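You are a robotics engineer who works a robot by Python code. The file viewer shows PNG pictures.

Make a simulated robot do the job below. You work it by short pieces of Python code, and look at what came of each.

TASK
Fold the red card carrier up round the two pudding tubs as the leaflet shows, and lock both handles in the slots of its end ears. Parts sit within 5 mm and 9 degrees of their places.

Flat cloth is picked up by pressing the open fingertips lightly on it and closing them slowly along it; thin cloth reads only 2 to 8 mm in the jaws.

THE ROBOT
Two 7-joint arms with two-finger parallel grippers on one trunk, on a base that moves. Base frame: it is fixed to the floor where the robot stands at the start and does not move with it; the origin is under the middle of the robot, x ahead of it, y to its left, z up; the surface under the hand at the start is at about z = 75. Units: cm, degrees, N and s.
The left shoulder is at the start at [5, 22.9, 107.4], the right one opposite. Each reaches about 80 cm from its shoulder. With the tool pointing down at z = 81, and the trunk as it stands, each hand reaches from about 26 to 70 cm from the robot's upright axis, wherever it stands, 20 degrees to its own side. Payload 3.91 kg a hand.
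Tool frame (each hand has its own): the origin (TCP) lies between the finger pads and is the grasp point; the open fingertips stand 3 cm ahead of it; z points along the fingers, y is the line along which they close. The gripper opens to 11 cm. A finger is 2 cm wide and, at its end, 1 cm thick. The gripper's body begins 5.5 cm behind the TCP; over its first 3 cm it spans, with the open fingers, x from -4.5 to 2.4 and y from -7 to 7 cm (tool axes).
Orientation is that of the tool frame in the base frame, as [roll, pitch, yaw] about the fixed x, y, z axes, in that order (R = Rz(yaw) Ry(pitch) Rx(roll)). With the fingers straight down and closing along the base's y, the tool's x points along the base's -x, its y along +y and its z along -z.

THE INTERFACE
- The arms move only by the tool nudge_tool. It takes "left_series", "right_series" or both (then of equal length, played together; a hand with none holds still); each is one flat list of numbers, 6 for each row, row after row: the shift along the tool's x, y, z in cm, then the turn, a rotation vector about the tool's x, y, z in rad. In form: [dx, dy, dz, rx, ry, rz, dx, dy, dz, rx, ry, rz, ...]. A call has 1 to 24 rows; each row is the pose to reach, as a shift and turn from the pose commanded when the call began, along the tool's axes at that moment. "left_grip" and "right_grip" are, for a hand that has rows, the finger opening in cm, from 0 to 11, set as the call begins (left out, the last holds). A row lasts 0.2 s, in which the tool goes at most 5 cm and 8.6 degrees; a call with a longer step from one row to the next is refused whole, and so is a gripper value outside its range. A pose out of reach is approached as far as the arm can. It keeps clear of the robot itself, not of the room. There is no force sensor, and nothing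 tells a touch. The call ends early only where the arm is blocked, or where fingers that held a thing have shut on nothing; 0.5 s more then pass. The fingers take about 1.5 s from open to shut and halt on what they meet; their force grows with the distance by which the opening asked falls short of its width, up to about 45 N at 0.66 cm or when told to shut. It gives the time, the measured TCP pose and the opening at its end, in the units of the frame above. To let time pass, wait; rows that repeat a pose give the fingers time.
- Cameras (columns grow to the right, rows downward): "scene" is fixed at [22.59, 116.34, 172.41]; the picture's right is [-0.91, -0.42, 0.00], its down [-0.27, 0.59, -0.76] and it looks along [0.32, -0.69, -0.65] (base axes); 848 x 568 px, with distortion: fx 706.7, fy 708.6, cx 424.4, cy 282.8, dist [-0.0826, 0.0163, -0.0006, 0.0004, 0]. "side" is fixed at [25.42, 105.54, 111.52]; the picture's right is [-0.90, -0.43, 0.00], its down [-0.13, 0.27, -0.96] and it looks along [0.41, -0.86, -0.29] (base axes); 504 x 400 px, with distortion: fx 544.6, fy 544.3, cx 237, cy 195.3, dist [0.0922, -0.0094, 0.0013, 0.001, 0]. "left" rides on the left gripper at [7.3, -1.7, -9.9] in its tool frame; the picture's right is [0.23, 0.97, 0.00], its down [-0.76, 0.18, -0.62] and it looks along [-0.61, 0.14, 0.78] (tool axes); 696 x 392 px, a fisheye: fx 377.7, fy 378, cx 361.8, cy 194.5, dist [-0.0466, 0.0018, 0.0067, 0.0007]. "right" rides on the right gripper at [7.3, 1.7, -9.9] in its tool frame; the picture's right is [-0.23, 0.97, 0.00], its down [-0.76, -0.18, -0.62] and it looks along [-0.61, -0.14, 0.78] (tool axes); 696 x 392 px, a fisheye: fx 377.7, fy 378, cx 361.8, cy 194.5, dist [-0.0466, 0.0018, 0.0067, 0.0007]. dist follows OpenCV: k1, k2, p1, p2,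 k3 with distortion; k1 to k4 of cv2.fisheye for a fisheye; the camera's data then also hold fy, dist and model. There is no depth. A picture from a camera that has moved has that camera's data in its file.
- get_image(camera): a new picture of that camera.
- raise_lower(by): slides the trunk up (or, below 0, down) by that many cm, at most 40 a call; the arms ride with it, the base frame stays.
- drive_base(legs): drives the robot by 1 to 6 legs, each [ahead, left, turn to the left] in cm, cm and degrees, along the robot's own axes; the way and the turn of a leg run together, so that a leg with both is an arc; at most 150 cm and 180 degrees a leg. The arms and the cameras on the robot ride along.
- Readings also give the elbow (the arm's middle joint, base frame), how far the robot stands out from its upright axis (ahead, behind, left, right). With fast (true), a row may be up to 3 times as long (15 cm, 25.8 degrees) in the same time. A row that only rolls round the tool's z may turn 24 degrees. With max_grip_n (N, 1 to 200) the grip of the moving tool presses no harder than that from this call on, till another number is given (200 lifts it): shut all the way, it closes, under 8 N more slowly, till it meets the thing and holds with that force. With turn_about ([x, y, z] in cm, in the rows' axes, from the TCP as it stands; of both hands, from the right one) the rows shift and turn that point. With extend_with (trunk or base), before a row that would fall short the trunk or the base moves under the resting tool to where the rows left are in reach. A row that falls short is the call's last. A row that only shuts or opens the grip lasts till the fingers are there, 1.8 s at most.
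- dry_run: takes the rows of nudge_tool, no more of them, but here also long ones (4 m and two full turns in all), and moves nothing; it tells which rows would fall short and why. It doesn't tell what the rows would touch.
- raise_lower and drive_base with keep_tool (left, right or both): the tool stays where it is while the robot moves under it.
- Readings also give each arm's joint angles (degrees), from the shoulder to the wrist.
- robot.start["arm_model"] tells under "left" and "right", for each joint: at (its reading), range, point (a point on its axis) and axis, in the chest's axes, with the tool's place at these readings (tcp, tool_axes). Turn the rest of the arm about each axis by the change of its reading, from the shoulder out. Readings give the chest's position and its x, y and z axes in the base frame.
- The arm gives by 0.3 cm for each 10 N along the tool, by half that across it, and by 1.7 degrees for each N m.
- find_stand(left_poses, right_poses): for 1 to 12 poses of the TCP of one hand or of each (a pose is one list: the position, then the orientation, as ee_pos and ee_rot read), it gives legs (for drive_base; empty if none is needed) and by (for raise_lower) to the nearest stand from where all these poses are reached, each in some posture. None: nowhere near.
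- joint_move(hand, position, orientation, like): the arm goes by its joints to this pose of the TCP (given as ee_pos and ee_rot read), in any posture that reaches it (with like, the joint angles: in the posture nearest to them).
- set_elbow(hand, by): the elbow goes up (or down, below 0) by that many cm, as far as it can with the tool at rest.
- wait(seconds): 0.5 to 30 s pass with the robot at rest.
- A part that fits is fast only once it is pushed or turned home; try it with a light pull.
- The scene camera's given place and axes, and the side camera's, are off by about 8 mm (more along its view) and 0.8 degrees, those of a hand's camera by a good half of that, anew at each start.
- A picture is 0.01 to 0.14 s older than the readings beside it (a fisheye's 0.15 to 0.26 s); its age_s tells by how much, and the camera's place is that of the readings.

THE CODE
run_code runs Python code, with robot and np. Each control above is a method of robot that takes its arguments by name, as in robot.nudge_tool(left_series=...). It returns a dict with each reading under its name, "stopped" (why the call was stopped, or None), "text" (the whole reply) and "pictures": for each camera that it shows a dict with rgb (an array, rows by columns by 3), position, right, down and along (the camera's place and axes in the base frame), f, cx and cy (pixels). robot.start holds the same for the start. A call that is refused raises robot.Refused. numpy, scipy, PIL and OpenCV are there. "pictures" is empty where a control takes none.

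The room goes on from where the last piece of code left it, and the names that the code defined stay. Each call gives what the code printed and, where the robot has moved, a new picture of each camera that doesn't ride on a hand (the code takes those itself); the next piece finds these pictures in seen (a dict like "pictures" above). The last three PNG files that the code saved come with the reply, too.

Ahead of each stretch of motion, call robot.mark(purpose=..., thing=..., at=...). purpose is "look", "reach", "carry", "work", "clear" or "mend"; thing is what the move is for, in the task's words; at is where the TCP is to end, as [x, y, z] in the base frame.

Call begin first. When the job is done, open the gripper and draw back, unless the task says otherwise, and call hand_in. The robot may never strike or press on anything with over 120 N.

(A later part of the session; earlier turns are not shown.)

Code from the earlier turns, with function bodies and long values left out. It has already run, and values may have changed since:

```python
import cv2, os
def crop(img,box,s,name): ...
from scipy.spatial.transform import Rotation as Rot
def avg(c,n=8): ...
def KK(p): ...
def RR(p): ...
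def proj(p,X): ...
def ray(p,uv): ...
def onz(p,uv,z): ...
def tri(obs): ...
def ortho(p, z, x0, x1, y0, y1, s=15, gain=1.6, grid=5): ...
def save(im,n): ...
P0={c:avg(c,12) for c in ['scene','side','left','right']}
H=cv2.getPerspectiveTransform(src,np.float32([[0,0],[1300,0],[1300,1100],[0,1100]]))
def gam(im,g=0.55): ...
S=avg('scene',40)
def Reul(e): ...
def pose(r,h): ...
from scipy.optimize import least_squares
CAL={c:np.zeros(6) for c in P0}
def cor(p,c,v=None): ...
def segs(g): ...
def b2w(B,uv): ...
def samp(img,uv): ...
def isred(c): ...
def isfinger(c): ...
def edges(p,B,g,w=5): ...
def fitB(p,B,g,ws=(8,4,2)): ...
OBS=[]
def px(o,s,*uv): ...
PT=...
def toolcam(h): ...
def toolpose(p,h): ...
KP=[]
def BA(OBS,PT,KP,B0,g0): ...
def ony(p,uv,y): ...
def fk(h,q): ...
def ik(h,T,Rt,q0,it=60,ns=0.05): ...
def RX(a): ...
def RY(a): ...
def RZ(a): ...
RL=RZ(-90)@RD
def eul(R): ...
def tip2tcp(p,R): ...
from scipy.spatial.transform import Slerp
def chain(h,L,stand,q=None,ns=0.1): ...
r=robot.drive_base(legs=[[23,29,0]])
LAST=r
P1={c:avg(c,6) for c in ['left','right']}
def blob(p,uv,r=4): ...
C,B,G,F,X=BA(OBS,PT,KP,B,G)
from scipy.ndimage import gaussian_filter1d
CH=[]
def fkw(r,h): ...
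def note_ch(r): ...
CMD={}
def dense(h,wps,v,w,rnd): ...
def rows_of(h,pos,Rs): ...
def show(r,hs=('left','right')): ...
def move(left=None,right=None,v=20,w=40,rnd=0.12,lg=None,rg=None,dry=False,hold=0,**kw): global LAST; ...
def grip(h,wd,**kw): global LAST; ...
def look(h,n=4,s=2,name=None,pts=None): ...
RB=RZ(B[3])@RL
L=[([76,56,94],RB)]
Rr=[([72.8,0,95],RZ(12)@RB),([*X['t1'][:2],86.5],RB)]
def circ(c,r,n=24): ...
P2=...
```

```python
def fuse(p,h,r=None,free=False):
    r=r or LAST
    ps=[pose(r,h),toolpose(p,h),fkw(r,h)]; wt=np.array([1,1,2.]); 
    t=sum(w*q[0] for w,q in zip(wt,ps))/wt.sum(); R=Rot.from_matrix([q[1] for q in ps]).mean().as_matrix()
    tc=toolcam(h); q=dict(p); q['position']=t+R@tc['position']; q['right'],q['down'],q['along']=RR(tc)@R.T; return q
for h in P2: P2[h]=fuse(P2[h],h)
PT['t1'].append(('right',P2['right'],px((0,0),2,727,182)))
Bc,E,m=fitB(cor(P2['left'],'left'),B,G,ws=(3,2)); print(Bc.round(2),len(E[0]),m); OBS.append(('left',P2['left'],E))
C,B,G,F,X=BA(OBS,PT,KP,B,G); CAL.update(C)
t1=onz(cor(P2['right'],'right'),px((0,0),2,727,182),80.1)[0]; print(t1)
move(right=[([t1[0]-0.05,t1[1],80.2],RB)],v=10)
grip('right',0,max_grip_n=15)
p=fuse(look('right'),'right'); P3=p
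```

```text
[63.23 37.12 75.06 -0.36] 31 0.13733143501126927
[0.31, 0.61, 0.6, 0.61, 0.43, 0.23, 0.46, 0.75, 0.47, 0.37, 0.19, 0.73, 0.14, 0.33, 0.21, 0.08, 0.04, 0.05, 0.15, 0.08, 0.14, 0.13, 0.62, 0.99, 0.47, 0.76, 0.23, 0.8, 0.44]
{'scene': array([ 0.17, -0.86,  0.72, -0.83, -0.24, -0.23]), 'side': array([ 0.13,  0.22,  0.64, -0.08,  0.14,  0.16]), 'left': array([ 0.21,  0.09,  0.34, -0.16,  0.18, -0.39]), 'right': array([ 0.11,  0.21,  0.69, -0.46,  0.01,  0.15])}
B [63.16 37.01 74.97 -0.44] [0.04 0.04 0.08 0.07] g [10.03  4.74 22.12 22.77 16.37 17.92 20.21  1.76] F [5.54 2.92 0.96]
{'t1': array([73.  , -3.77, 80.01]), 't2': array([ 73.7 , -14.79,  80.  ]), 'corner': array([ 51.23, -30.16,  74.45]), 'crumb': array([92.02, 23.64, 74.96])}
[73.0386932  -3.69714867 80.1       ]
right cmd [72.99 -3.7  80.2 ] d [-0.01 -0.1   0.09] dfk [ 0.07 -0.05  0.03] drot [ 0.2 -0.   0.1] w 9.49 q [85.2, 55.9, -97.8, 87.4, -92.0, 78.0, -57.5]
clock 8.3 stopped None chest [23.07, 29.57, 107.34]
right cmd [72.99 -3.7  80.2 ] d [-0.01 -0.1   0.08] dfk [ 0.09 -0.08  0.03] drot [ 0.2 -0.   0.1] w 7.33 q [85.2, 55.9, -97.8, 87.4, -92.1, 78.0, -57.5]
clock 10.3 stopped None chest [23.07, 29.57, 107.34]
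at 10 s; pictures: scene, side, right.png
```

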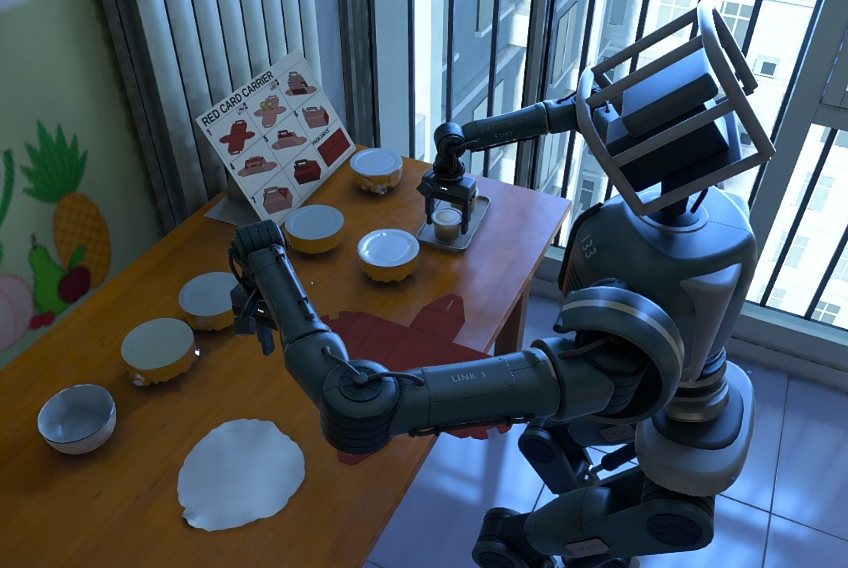

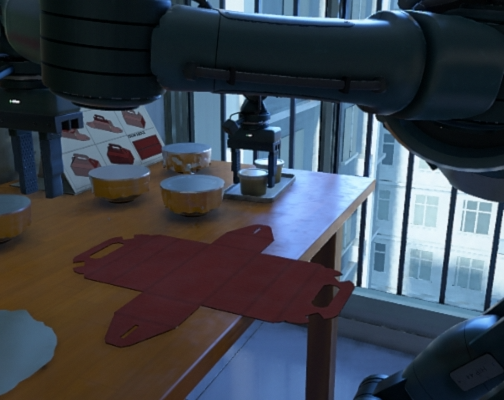

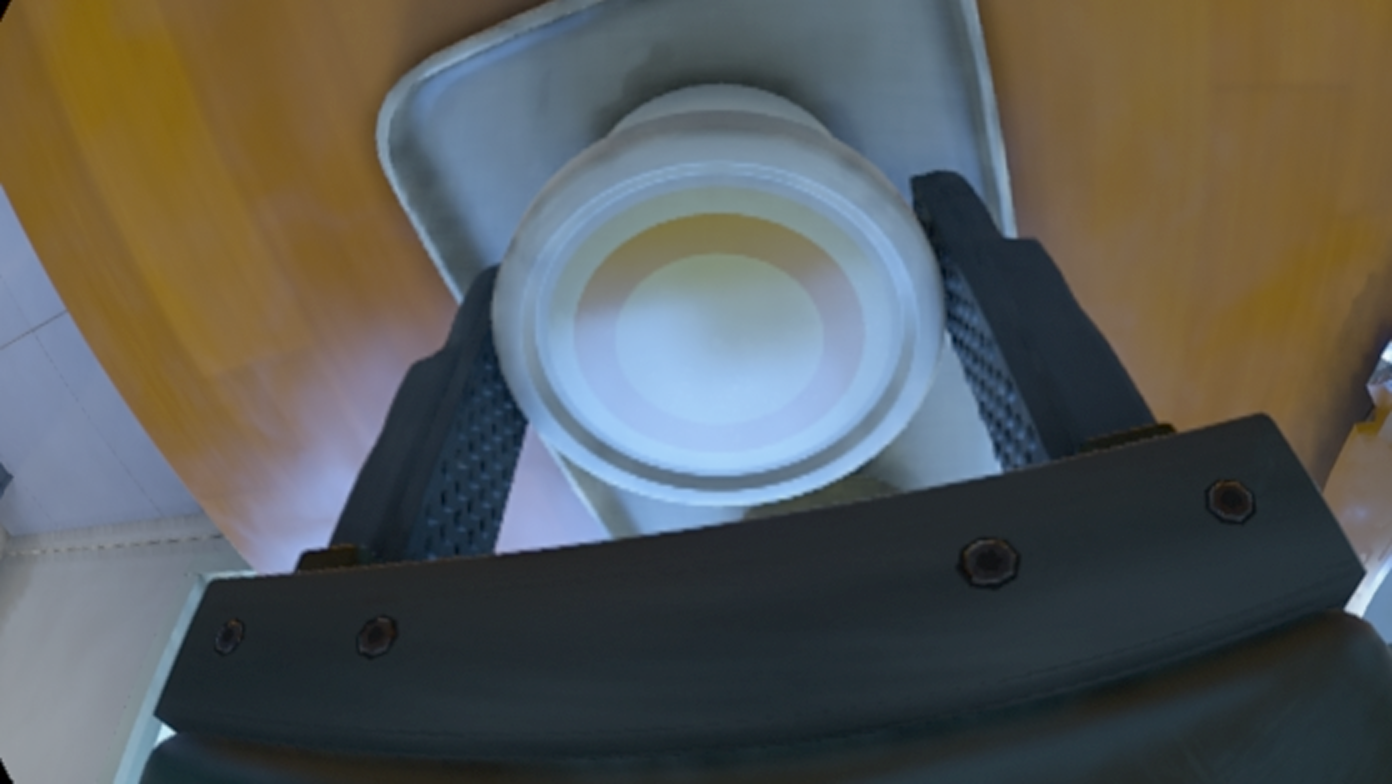

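```python
def fitcirc(p,uvs,z):
    Q=onz(p,np.array(uvs)/2-0.5,z); o=least_squares(lambda x:np.hypot(Q[:,0]-x[0],Q[:,1]-x[1])-x[2],[*Q[:,:2].mean(0),2]); return o.x.round(2)
for z in (79.6,79.8,80.0):
    print(z,fitcirc(cor(P3,'right'),[(720,213),(574,335),(863,330),(722,451)],z),fitcirc(cor(P2['right'],'right'),[(727,89),(626,181),(828,181),(727,270)],z))
PL1=b2w(B,[0,4.8])[0];PL2=b2w(B,[0,-4.8])[0]
robot.mark(purpose='carry',thing='pudding tub',at=[PL1[0],PL1[1],80.1])
Rr=[([72.5,-3.5,84.5],RB),([65,10,87],RB),([63.2,37,85],RB),([PL1[0]-0.05,PL1[1]+0.05,81.4],RB)]
move(right=Rr,dry=True)
move(right=Rr,v=[12,22,22,12])
P4={'right':fuse(look('right',pts=b2w(B,segs(G)[0])),'right')}
crop(gam(avg('side')['rgb'],0.7),(100,170,340,340),5,'a.png')
```

```text
79.6 [72.94 -4.08  2.4 ] [72.98 -3.95  2.37]
79.8 [72.97 -3.95  2.36] [73.   -3.86  2.34]
80.0 [73.01 -3.81  2.31] [73.02 -3.78  2.31]
16 rows; every row is in reach
right cmd [63.15 41.86 81.4 ] d [-0.07  0.29  0.07] dfk [0.03 0.13 0.17] drot [-0.  -0.   0.1] w 7.32 q [85.3, -6.9, -97.2, 77.1, -93.1, 82.5, -4.8]
clock 14.2 stopped None chest [22.91, 29.63, 107.33]
at 14 s; pictures: scene, side, right.png, a.png
```

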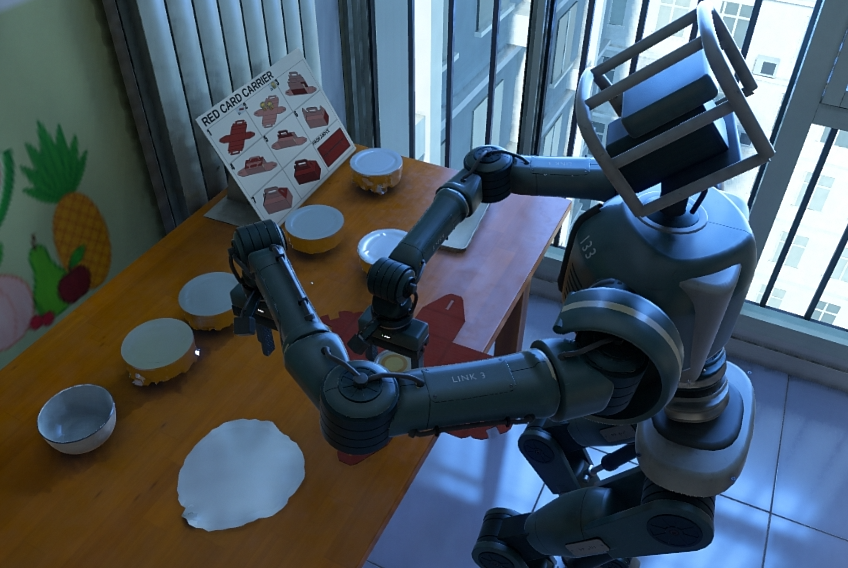

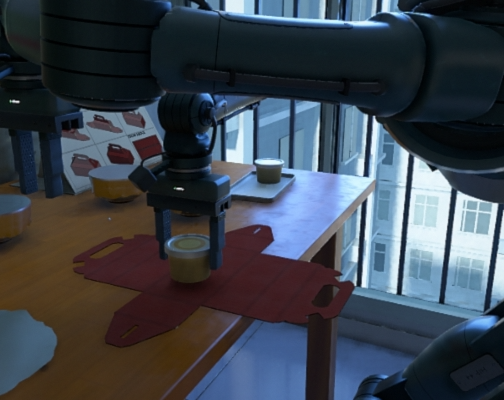

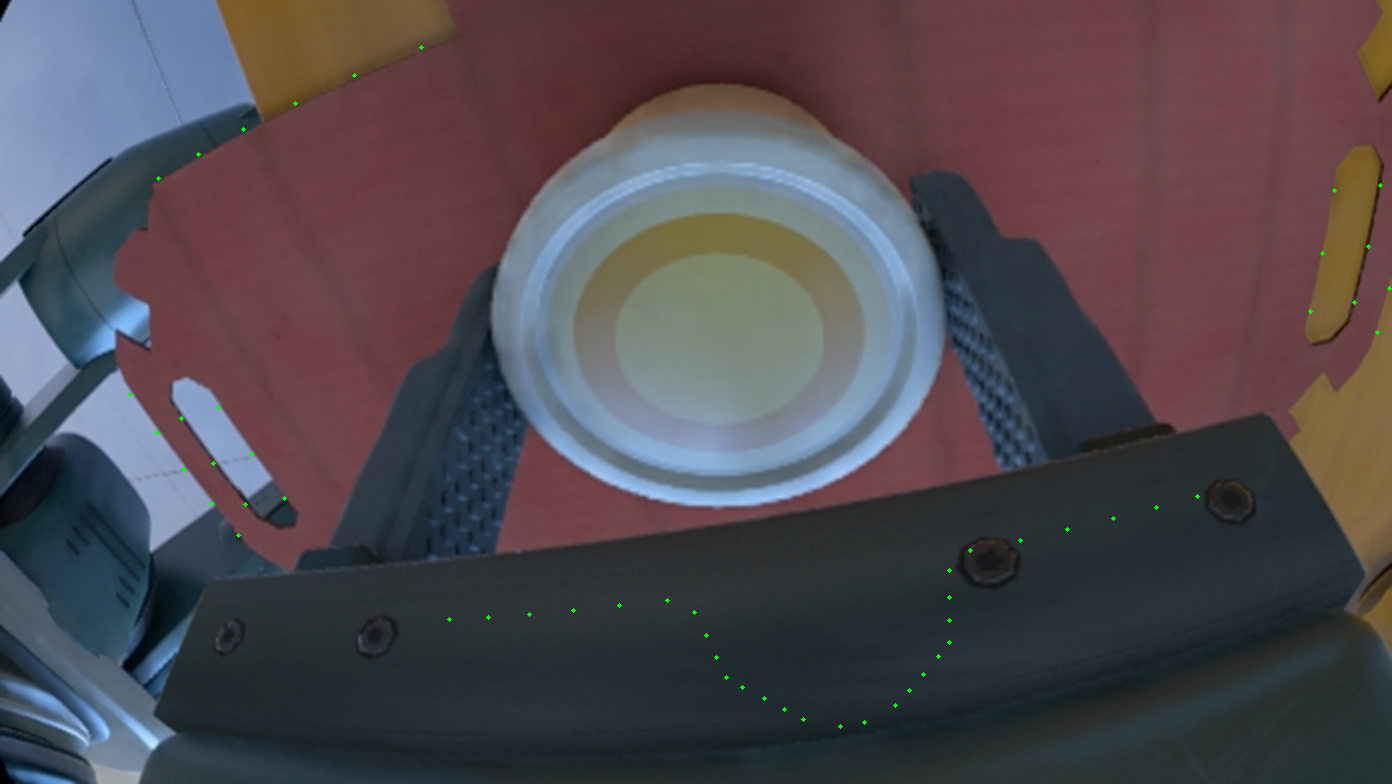

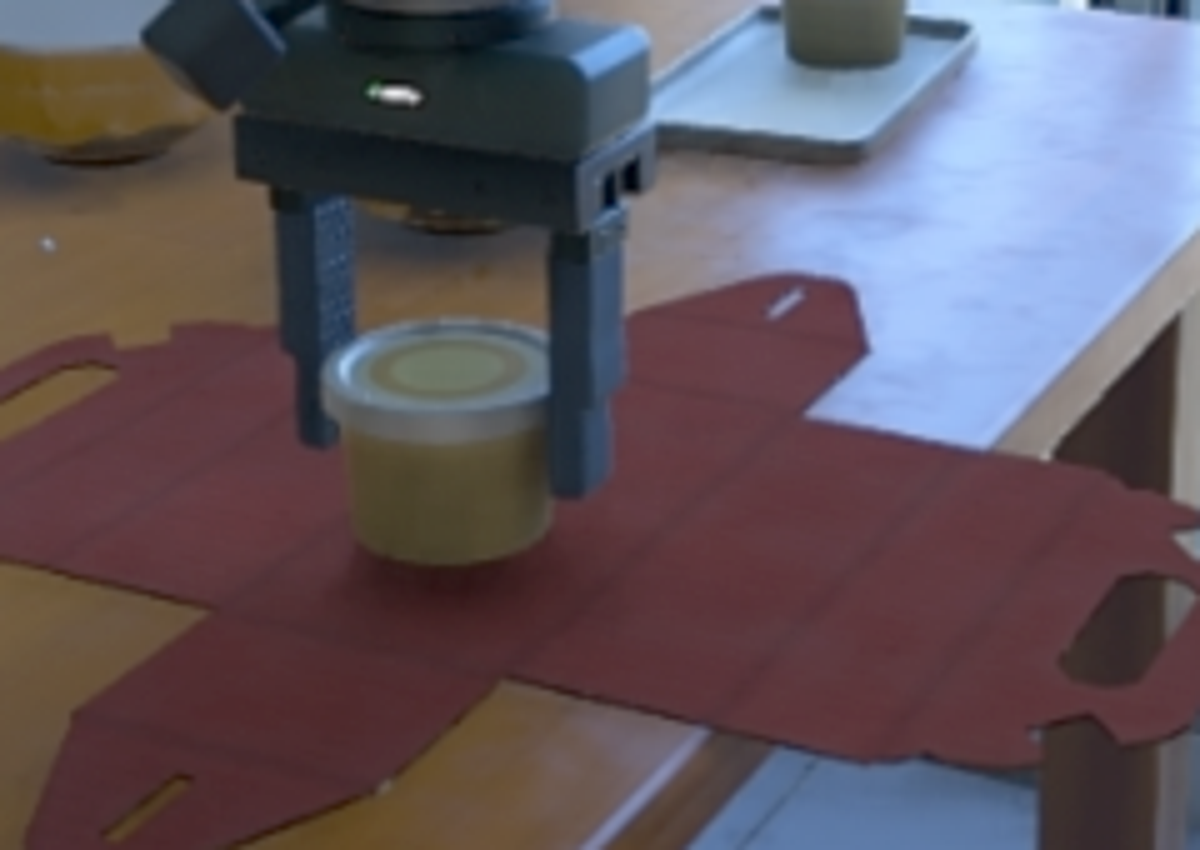

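```python
Bc,E,m=fitB(cor(P4['right'],'right'),B,G,ws=(3,2)); print(Bc.round(2),len(E[0]),m)
move(right=[([PL1[0],PL1[1]-0.08,80.05],RB)],v=4)
grip('right',9.3)
robot.mark(purpose='reach',thing='second pudding tub',at=[73.7,-14.8,80.2])
Rr=[([63.2,41.6,86.5],RB),([65,20,90],RB),([72.5,-10,89.5],RB),([73.68,-14.75,85.5],RB)]
move(right=Rr,v=[14,22,22,14])
P5={'right':fuse(look('right',pts=np.r_[circ(X['t2'],2.31),[X['t2']]]),'right')}
P5['left']=fuse(look('left',pts=circ([*PL1[:2],79.9],2.31)),'left')
```

```text
[63.13 37.14 75.04  0.18] 15 0.31908096259209456
right cmd [63.2  41.73 80.05] d [0.13 0.05 0.  ] dfk [0.13 0.05 0.11] drot [-0.  -0.   0.1] w 7.32 q [84.0, -6.8, -98.3, 76.5, -94.1, 81.3, -5.3]
clock 15.2 stopped None chest [22.9, 29.63, 107.33]
right cmd [63.2  41.73 80.05] d [ 0.16  0.02 -0.1 ] dfk [ 0.17  0.03 -0.01] drot [-0.  -0.   0.1] w 9.27 q [83.9, -6.8, -98.4, 76.4, -94.2, 81.2, -5.4]
clock 16.0 stopped None chest [22.9, 29.63, 107.33]
right cmd [ 73.68 -14.75  85.5 ] d [-0.05 -0.02  0.06] dfk [ 0.08 -0.05 -0.02] drot [-0.  -0.   0.1] w 9.27 q [88.5, 62.6, -93.1, 75.8, -89.6, 85.6, -76.1]
clock 20.3 stopped None chest [22.95, 29.54, 107.28]
at 20 s; pictures: scene, side, right.png, left.png
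```

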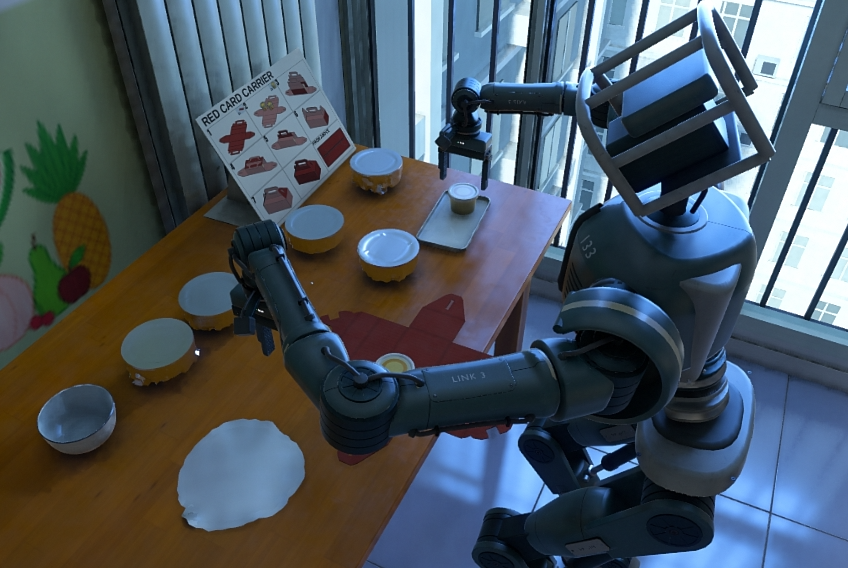

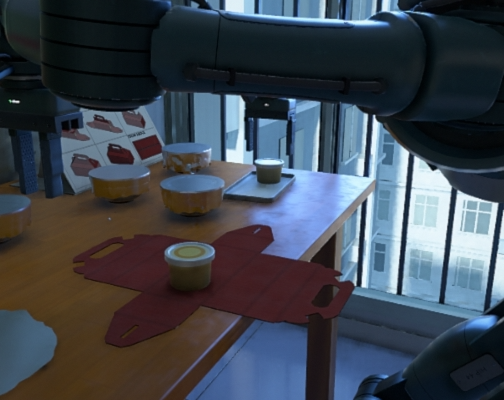

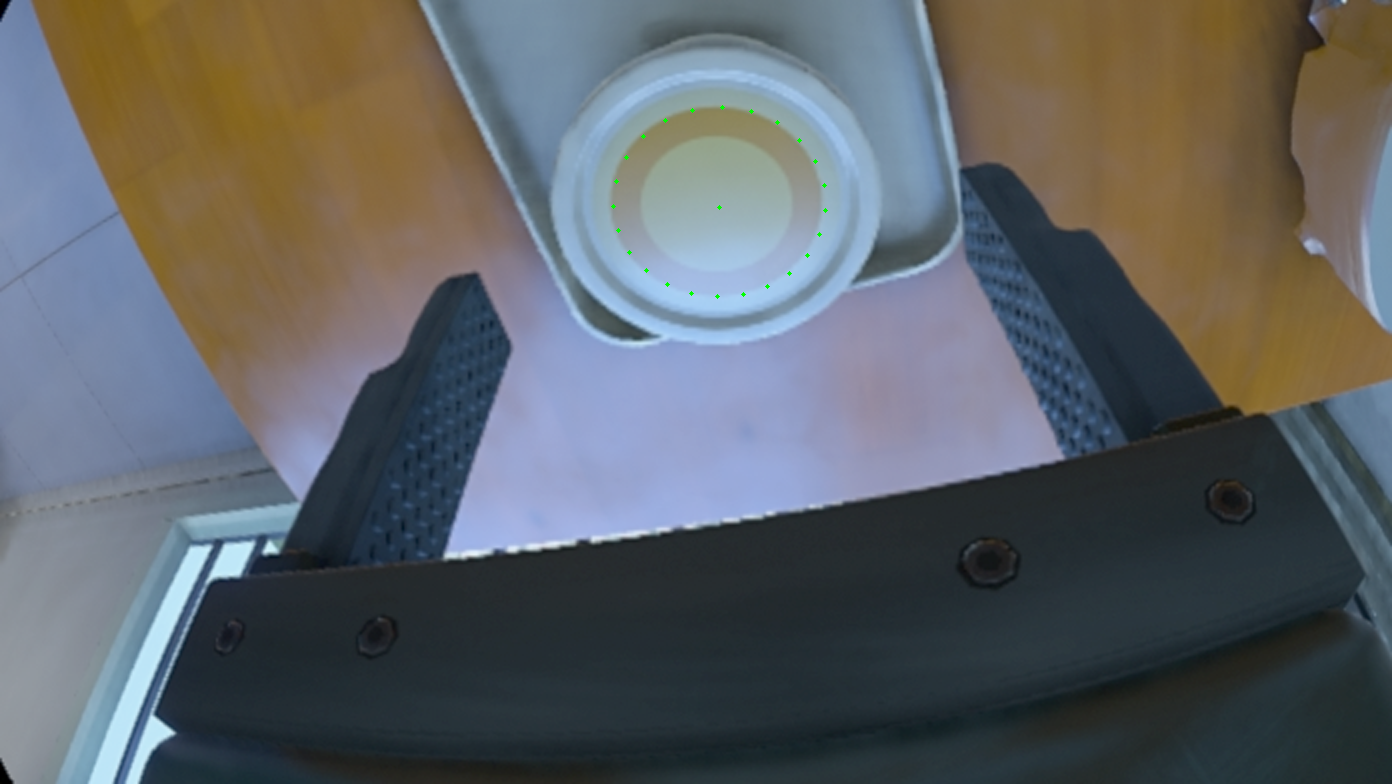

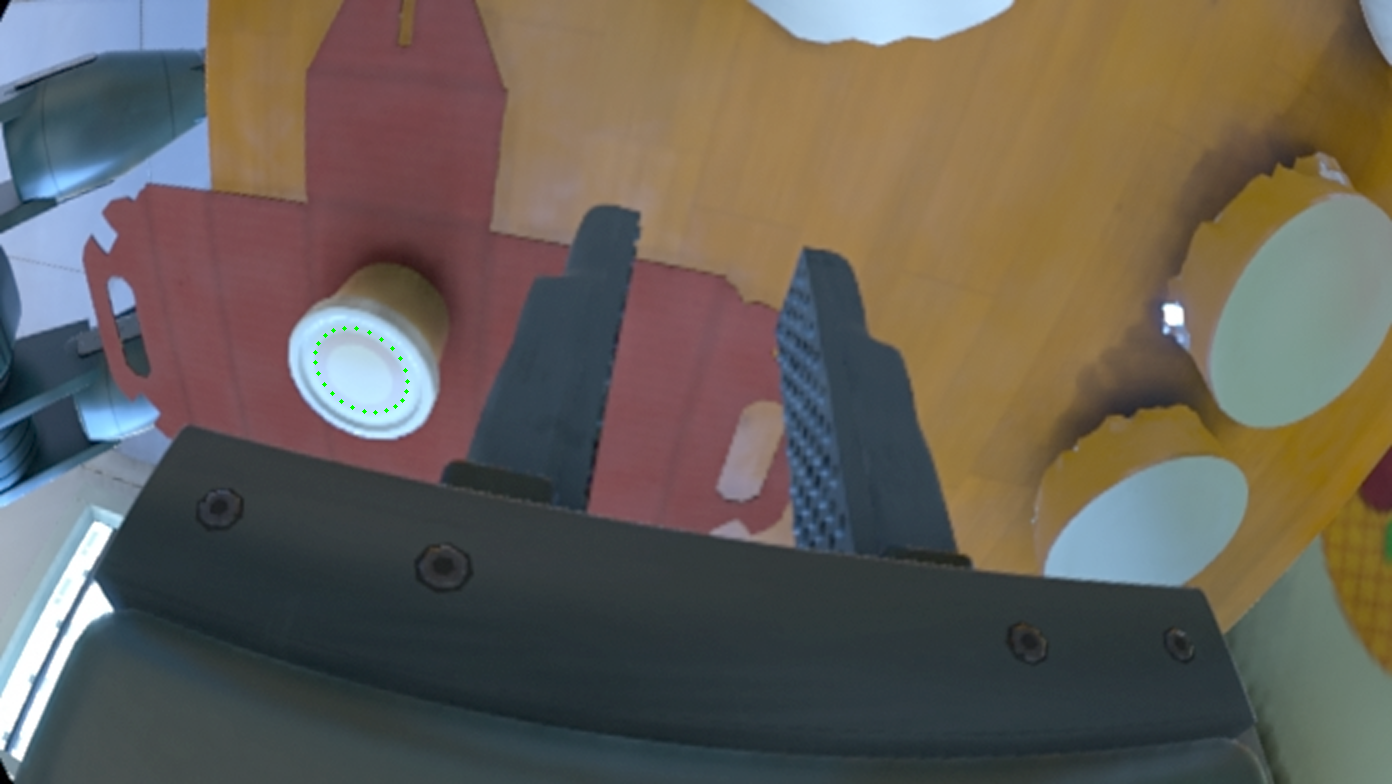

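```python
move(right=[([73.6,-14.74,80.2],RB)],v=10)
grip('right',0,max_grip_n=15)
assert 7<LAST['right_width']<7.6
robot.mark(purpose='carry',thing='second pudding tub',at=[PL2[0],PL2[1],80.1])
Rr=[([73.2,-14.5,84.5],RB),([65,5,86.5],RB),([63.1,28,84.5],RB),([PL2[0]-0.08,PL2[1]-0.05,81.6],RB),([PL2[0]-0.08,PL2[1]-0.05,80.05],RB)]
move(right=Rr,v=[12,22,22,12,3])
P6={'right':fuse(look('right',pts=np.r_[b2w(B,segs(G)[0]),circ([*PL2[:2],79.9],2.31)]),'right')}
```

```text
right cmd [ 73.6  -14.74  80.2 ] d [-0.01 -0.1  -0.03] dfk [ 0.1   0.02 -0.06] drot [-0.  -0.   0.1] w 9.27 q [82.5, 61.4, -94.1, 74.1, -90.5, 78.8, -76.5]
clock 21.8 stopped None chest [22.95, 29.54, 107.28]
right cmd [ 73.6  -14.74  80.2 ] d [-0.01 -0.11 -0.  ] dfk [0.12 0.01 0.02] drot [-0.  -0.   0.1] w 7.4 q [82.6, 61.4, -94.1, 74.1, -90.5, 78.9, -76.5]
clock 23.6 stopped None chest [22.95, 29.54, 107.28]
right cmd [63.04 32.16 80.05] d [-0.05 -0.03  0.  ] dfk [ 0.11 -0.04 -0.  ] drot [-0.  -0.   0.1] w 7.39 q [82.8, 11.3, -96.8, 95.1, -97.8, 82.6, -4.6]
clock 27.7 stopped None chest [22.96, 29.53, 107.31]
at 28 s; pictures: scene, side, right.png
```

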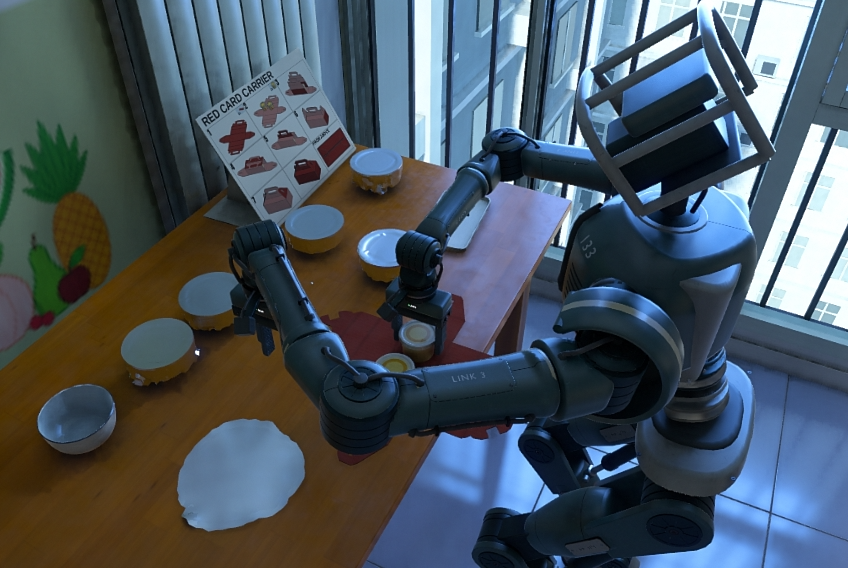

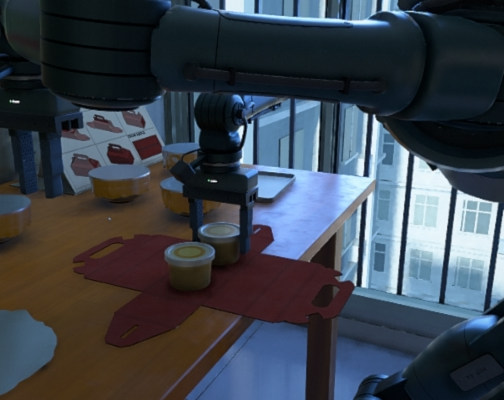

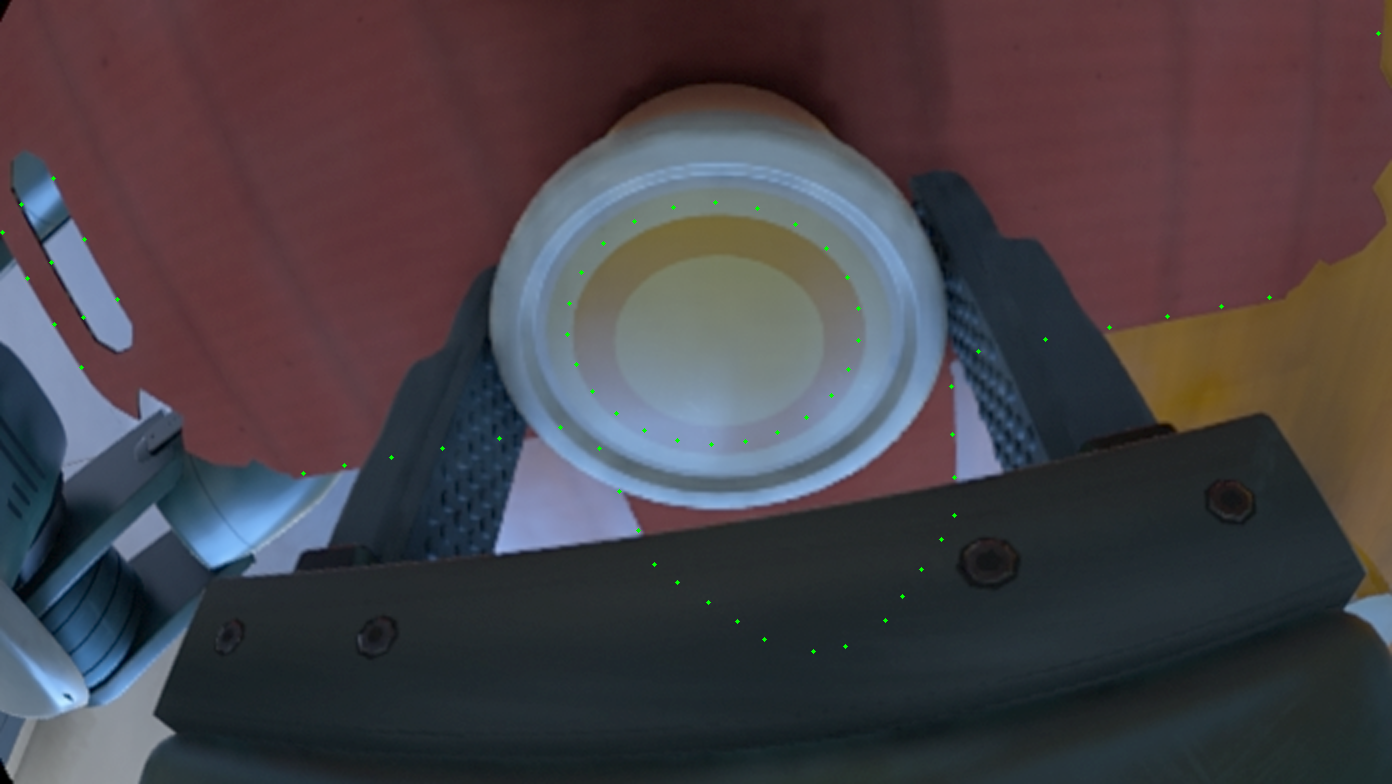

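```python
def orthoB(p,Bb,u0,u1,v0,v1,s=40,g=0.6,w=0):
    us=np.arange(u0,u1,1/s); vs=np.arange(v1,v0,-1/s); U,V=np.meshgrid(us,vs)
    uv=proj(p,b2w(Bb,np.c_[U.ravel(),V.ravel(),np.full(U.size,w)])).astype(np.float32)
    im=gam(cv2.remap(p['rgb'],uv[:,0].reshape(U.shape),uv[:,1].reshape(U.shape),cv2.INTER_CUBIC),g)
    for u in range(int(np.ceil(u0)),int(u1)+1):
        cv2.putText(im,str(u),(int((u-u0)*s)-6,12),0,0.4,(255,255,255),1)
        for v in range(int(np.ceil(v0)),int(v1)+1): cv2.circle(im,(int((u-u0)*s),int((v1-v)*s)),1,(0,255,255),-1)
    for v in range(int(np.ceil(v0)),int(v1)+1): cv2.putText(im,str(v),(2,int((v1-v)*s)+4),0,0.4,(255,255,255),1)
    return im
for Pn in (P4,P6):
    Bc,E,m=fitB(cor(Pn['right'],'right'),B,G,ws=(3,2)); print(Bc.round(2),len(E[0]),m)
a=orthoB(cor(P4['right'],'right'),B,-24,0,-8,12,s=30);b=orthoB(cor(P4['right'],'right'),B,0,24,-8,12,s=30)
c=orthoB(cor(P6['right'],'right'),B,-24,0,-12,6,s=30);d=orthoB(cor(P6['right'],'right'),B,0,24,-12,6,s=30)
save(np.vstack([np.hstack([a,b]),np.hstack([c,d])]),'a.png')
save(np.hstack([orthoB(cor(P2['left'],'left'),B,-6,6,8,24,s=50),orthoB(cor(P1['left'],'left'),B,-6,6,8,24,s=50)]),'b.png')
save(orthoB(cor(P1['right'],'right'),B,12,24,-11,11,s=50),'c.png')
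```

```text
[63.13 37.14 75.04  0.18] 15 0.31908096259209456
[63.18 36.9  74.99 -0.46] 15 0.17617074057107074
at 28 s; pictures: a.png, b.png, c.png
```

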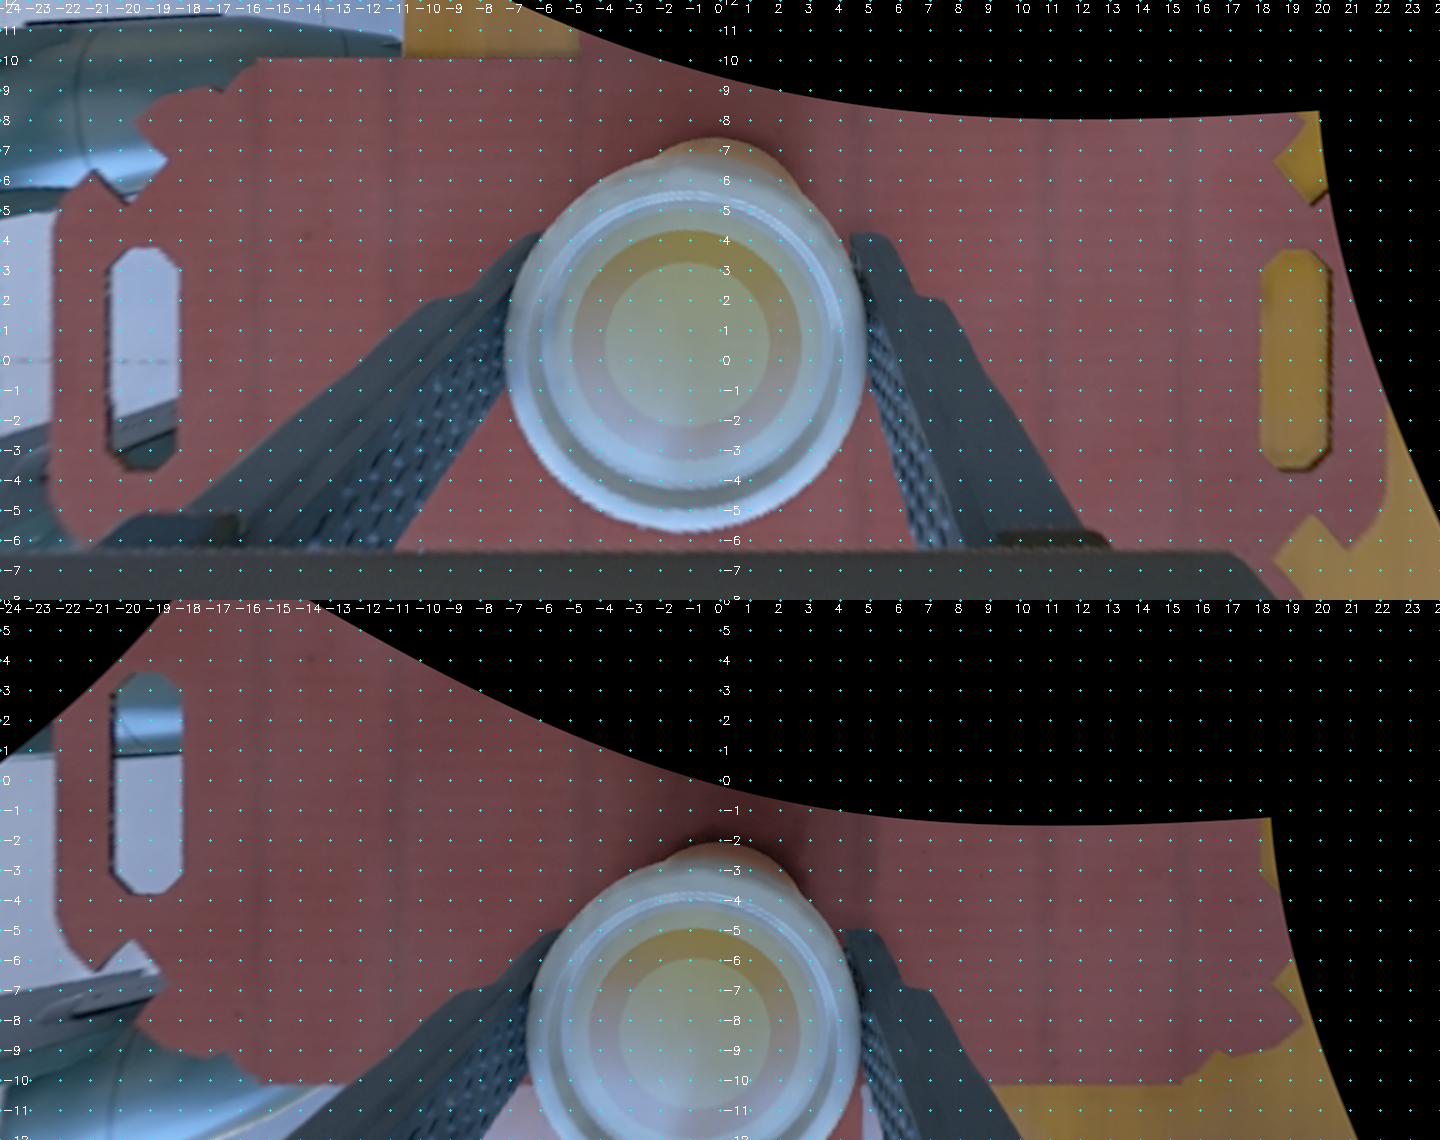

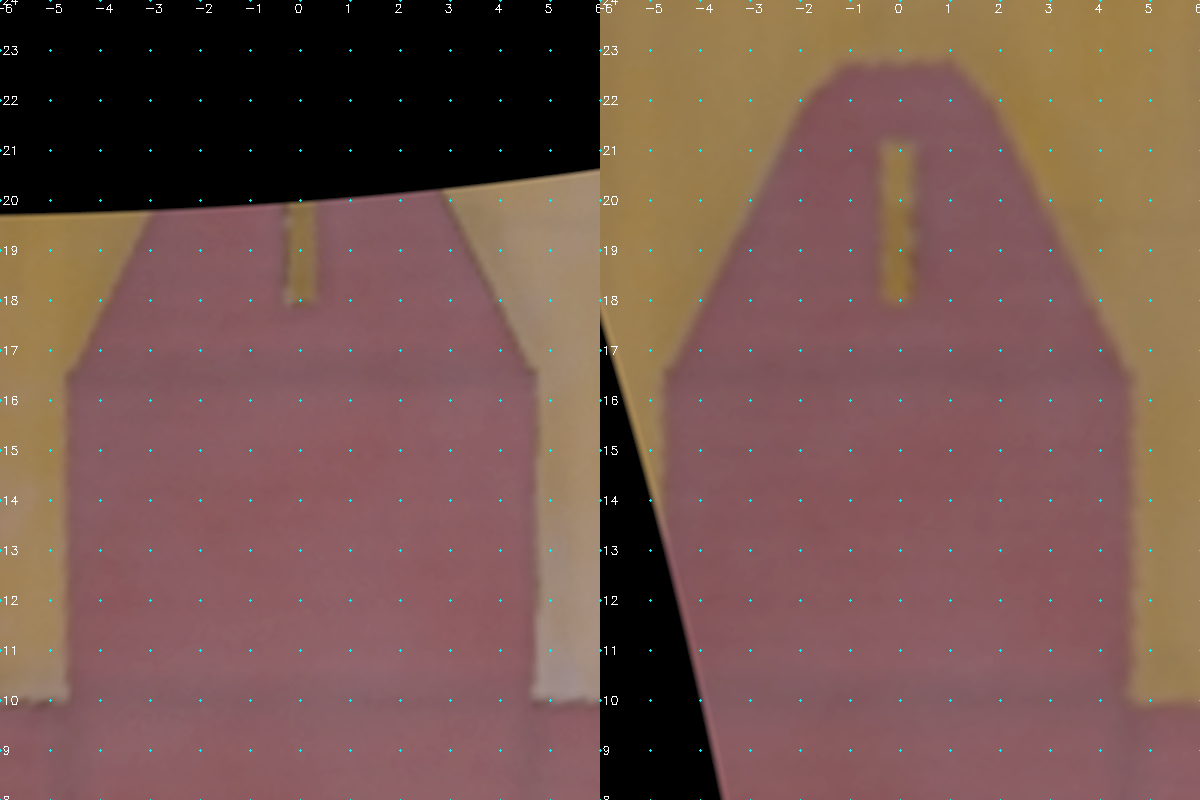

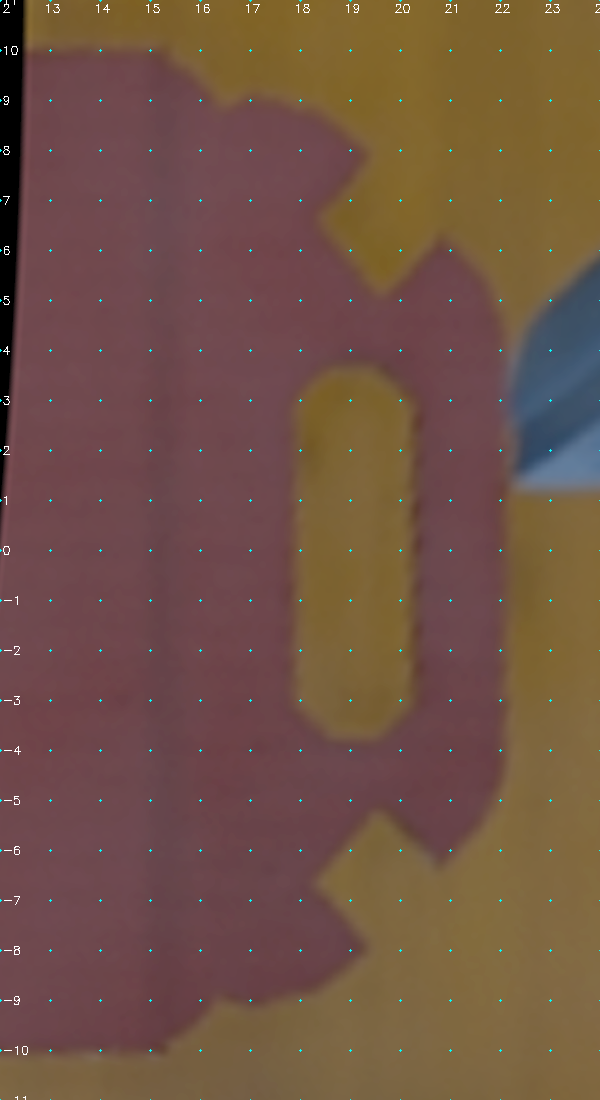

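```python
HANDLE=np.array([(0,10.03),(1.05,8.95),(1.55,9.1),(2.9,8.8),(4.0,7.95),(3.0,6.7),(4.3,5.15),(5.45,6.3),(6.35,5.45),(6.75,4.4)]) # (height, v)
HOLE=np.array([(2.6,3.0),(3.3,3.72),(4.3,3.72),(5.0,3.0)])
EAR=np.array([(4.72,0),(1.9,5.5),(1.05,6.27)]) # (u, length)
q=np.array([(15.4+h,v) for h,v in HANDLE[::-1]]+[(4.72,10.03)]+[(u,16.5+l) for u,l in EAR])
OUT=np.r_[q,(q*[-1,1])[::-1],q*[-1,-1],(q*[1,-1])[::-1]]
hole=np.r_[HOLE,(HOLE*[1,-1])[::-1]]+[15.4,0]
from scipy.ndimage import gaussian_filter
im=cv2.warpPerspective(S['rgb'],np.diag([2,2,1.])@H,(2600,2200),flags=cv2.INTER_CUBIC)[200:900,850:1750].astype(float)
Lm=im@[.3,.59,.11]
yy,xx=np.mgrid[:700,:900]; msk=(yy>150)&(yy<650)&(xx>70)&(xx<820)&(np.hypot(xx-380,yy-280)>110)&(np.hypot(xx-512,yy-335)>100)
ctl=np.float32([[0,22.77],[22.15,0],[0,-22.77],[-22.15,0]])
def rend(x):
    Hm=cv2.getPerspectiveTransform(ctl,np.float32(x[:8].reshape(4,2))); a=np.zeros((700,900),np.uint8)
    T=lambda q:np.int32(cv2.perspectiveTransform(q[None].astype(float),Hm)[0]*16)
    cv2.fillPoly(a,[T(OUT),T(hole),T(hole*[-1,1])],255,cv2.LINE_AA,4); a=a/255.
    return cv2.GaussianBlur(a,(0,0),8),cv2.GaussianBlur(a,(0,0),18),Hm
def f(x):
    a,b,_=rend(x); A=np.c_[a[msk],b[msk],np.ones(msk.sum())][::17]; y=Lm[msk][::17]; return A@np.linalg.lstsq(A,y,rcond=None)[0]-y
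o=least_squares(f,np.array([122,275,650,215,765,548,230,600.]),diff_step=3e-3); print(o.x.round(1),o.fun.std())
Hm=rend(o.x)[2]; print(Hm.round(4))
Y=im[...,1]-im[...,2]; cs=[]
for c0 in [(380,242),(513,297)]:
    m=np.hypot(xx-c0[0],(yy-c0[1])*1.4)<55; w=np.clip(Y-0.5*Y[m].max(),0,None)*m; cs.append([(w*xx).sum()/w.sum(),(w*yy).sum()/w.sum()])
print(cs, cv2.perspectiveTransform(np.array([[[0,v] for v in (5,4.5,0,-4.5,-5)]],float),Hm).round(1))
```

```text
[124.1 275.1 663.8 216.2 767.3 555.1 227.9 608.9] 5.714014282466351
[[ 9.661600e+00 -1.401190e+01  4.438764e+02]
 [-9.029600e+00 -6.045200e+00  4.142845e+02]
 [-4.000000e-04  2.000000e-04  1.000000e+00]]
[[np.float64(381.35304815371234), np.float64(243.1798845576026)], [np.float64(511.22006734260077), np.float64(299.6761723820094)]] [[[373.4 383.6]
  [380.4 386.7]
  [443.9 414.3]
  [507.5 442. ]
  [514.6 445.1]]]
at 28 s; pictures: none, as the robot has not moved
```

```python
move(right=[(CMD['right'][0]+[0,0.3,0.05],RB)],v=2,rnd=0.05)
grip('right',9.0)
def at(uvw,R,q=(0,0,2.95),Bb=None):
    Bb=B if Bb is None else Bb
    Rw=RZ(Bb[3])@R; return (b2w(Bb,np.array(uvw,float))[0]-Rw@np.array(q,float),Rw)
robot.mark(purpose='reach',thing='far handle of the red card carrier',at=[84.4,36.8,77.8])
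Rr=[([63.1,32.3,85],RB),at([0,-10,7],RX(15)@RL),at([0,-12,3.5],RX(38)@RL,(-1,0,2.95)),at([0,-12,0.7],RX(45)@RL,(-1,0,2.95))]
L=[at([20,3,8],RL),at([21.27,0,1.0],RL)]
move(left=L,right=Rr,dry=True)
move(left=L,right=Rr,v=12,w=30)
P7={h:fuse(look(h,pts=b2w(B,np.r_[OUT,hole])),h) for h in ('left','right')}
```

```text
right cmd [63.04 32.46 80.1 ] d [ 0.01 -0.03  0.02] dfk [ 0.08 -0.08  0.  ] drot [-0.  -0.   0.1] w 7.39 q [82.8, 10.9, -96.7, 94.8, -97.7, 82.6, -4.5]
clock 28.2 stopped None chest [22.96, 29.55, 107.31]
right cmd [63.04 32.46 80.1 ] d [-0.03 -0.09  0.09] dfk [0.05 0.04 0.01] drot [-0.  -0.   0.1] w 8.95 q [82.8, 10.7, -96.7, 94.7, -97.7, 82.6, -4.5]
clock 28.8 stopped None chest [22.95, 29.53, 107.31]
10 rows; every row is in reach
left cmd [84.43 36.85 78.92] d [-0.12 -0.11  0.08] dfk [-0.09 -0.04  0.08] drot [ 0.1 -0.   0. ] w 3.0 q [81.2, 1.7, -91.9, 35.3, 86.5, -81.6, -56.6]
right cmd [63.06 23.63 78.46] d [ 0.    0.09 -0.06] dfk [0.15 0.07 0.01] drot [-0.3  0.1  0.1] w 8.95 q [61.3, 48.2, -83.7, 109.6, -85.4, 44.3, -40.8]
clock 31.9 stopped None chest [22.96, 29.55, 107.24]
at 32 s; pictures: scene, side, left.png, right.png
```

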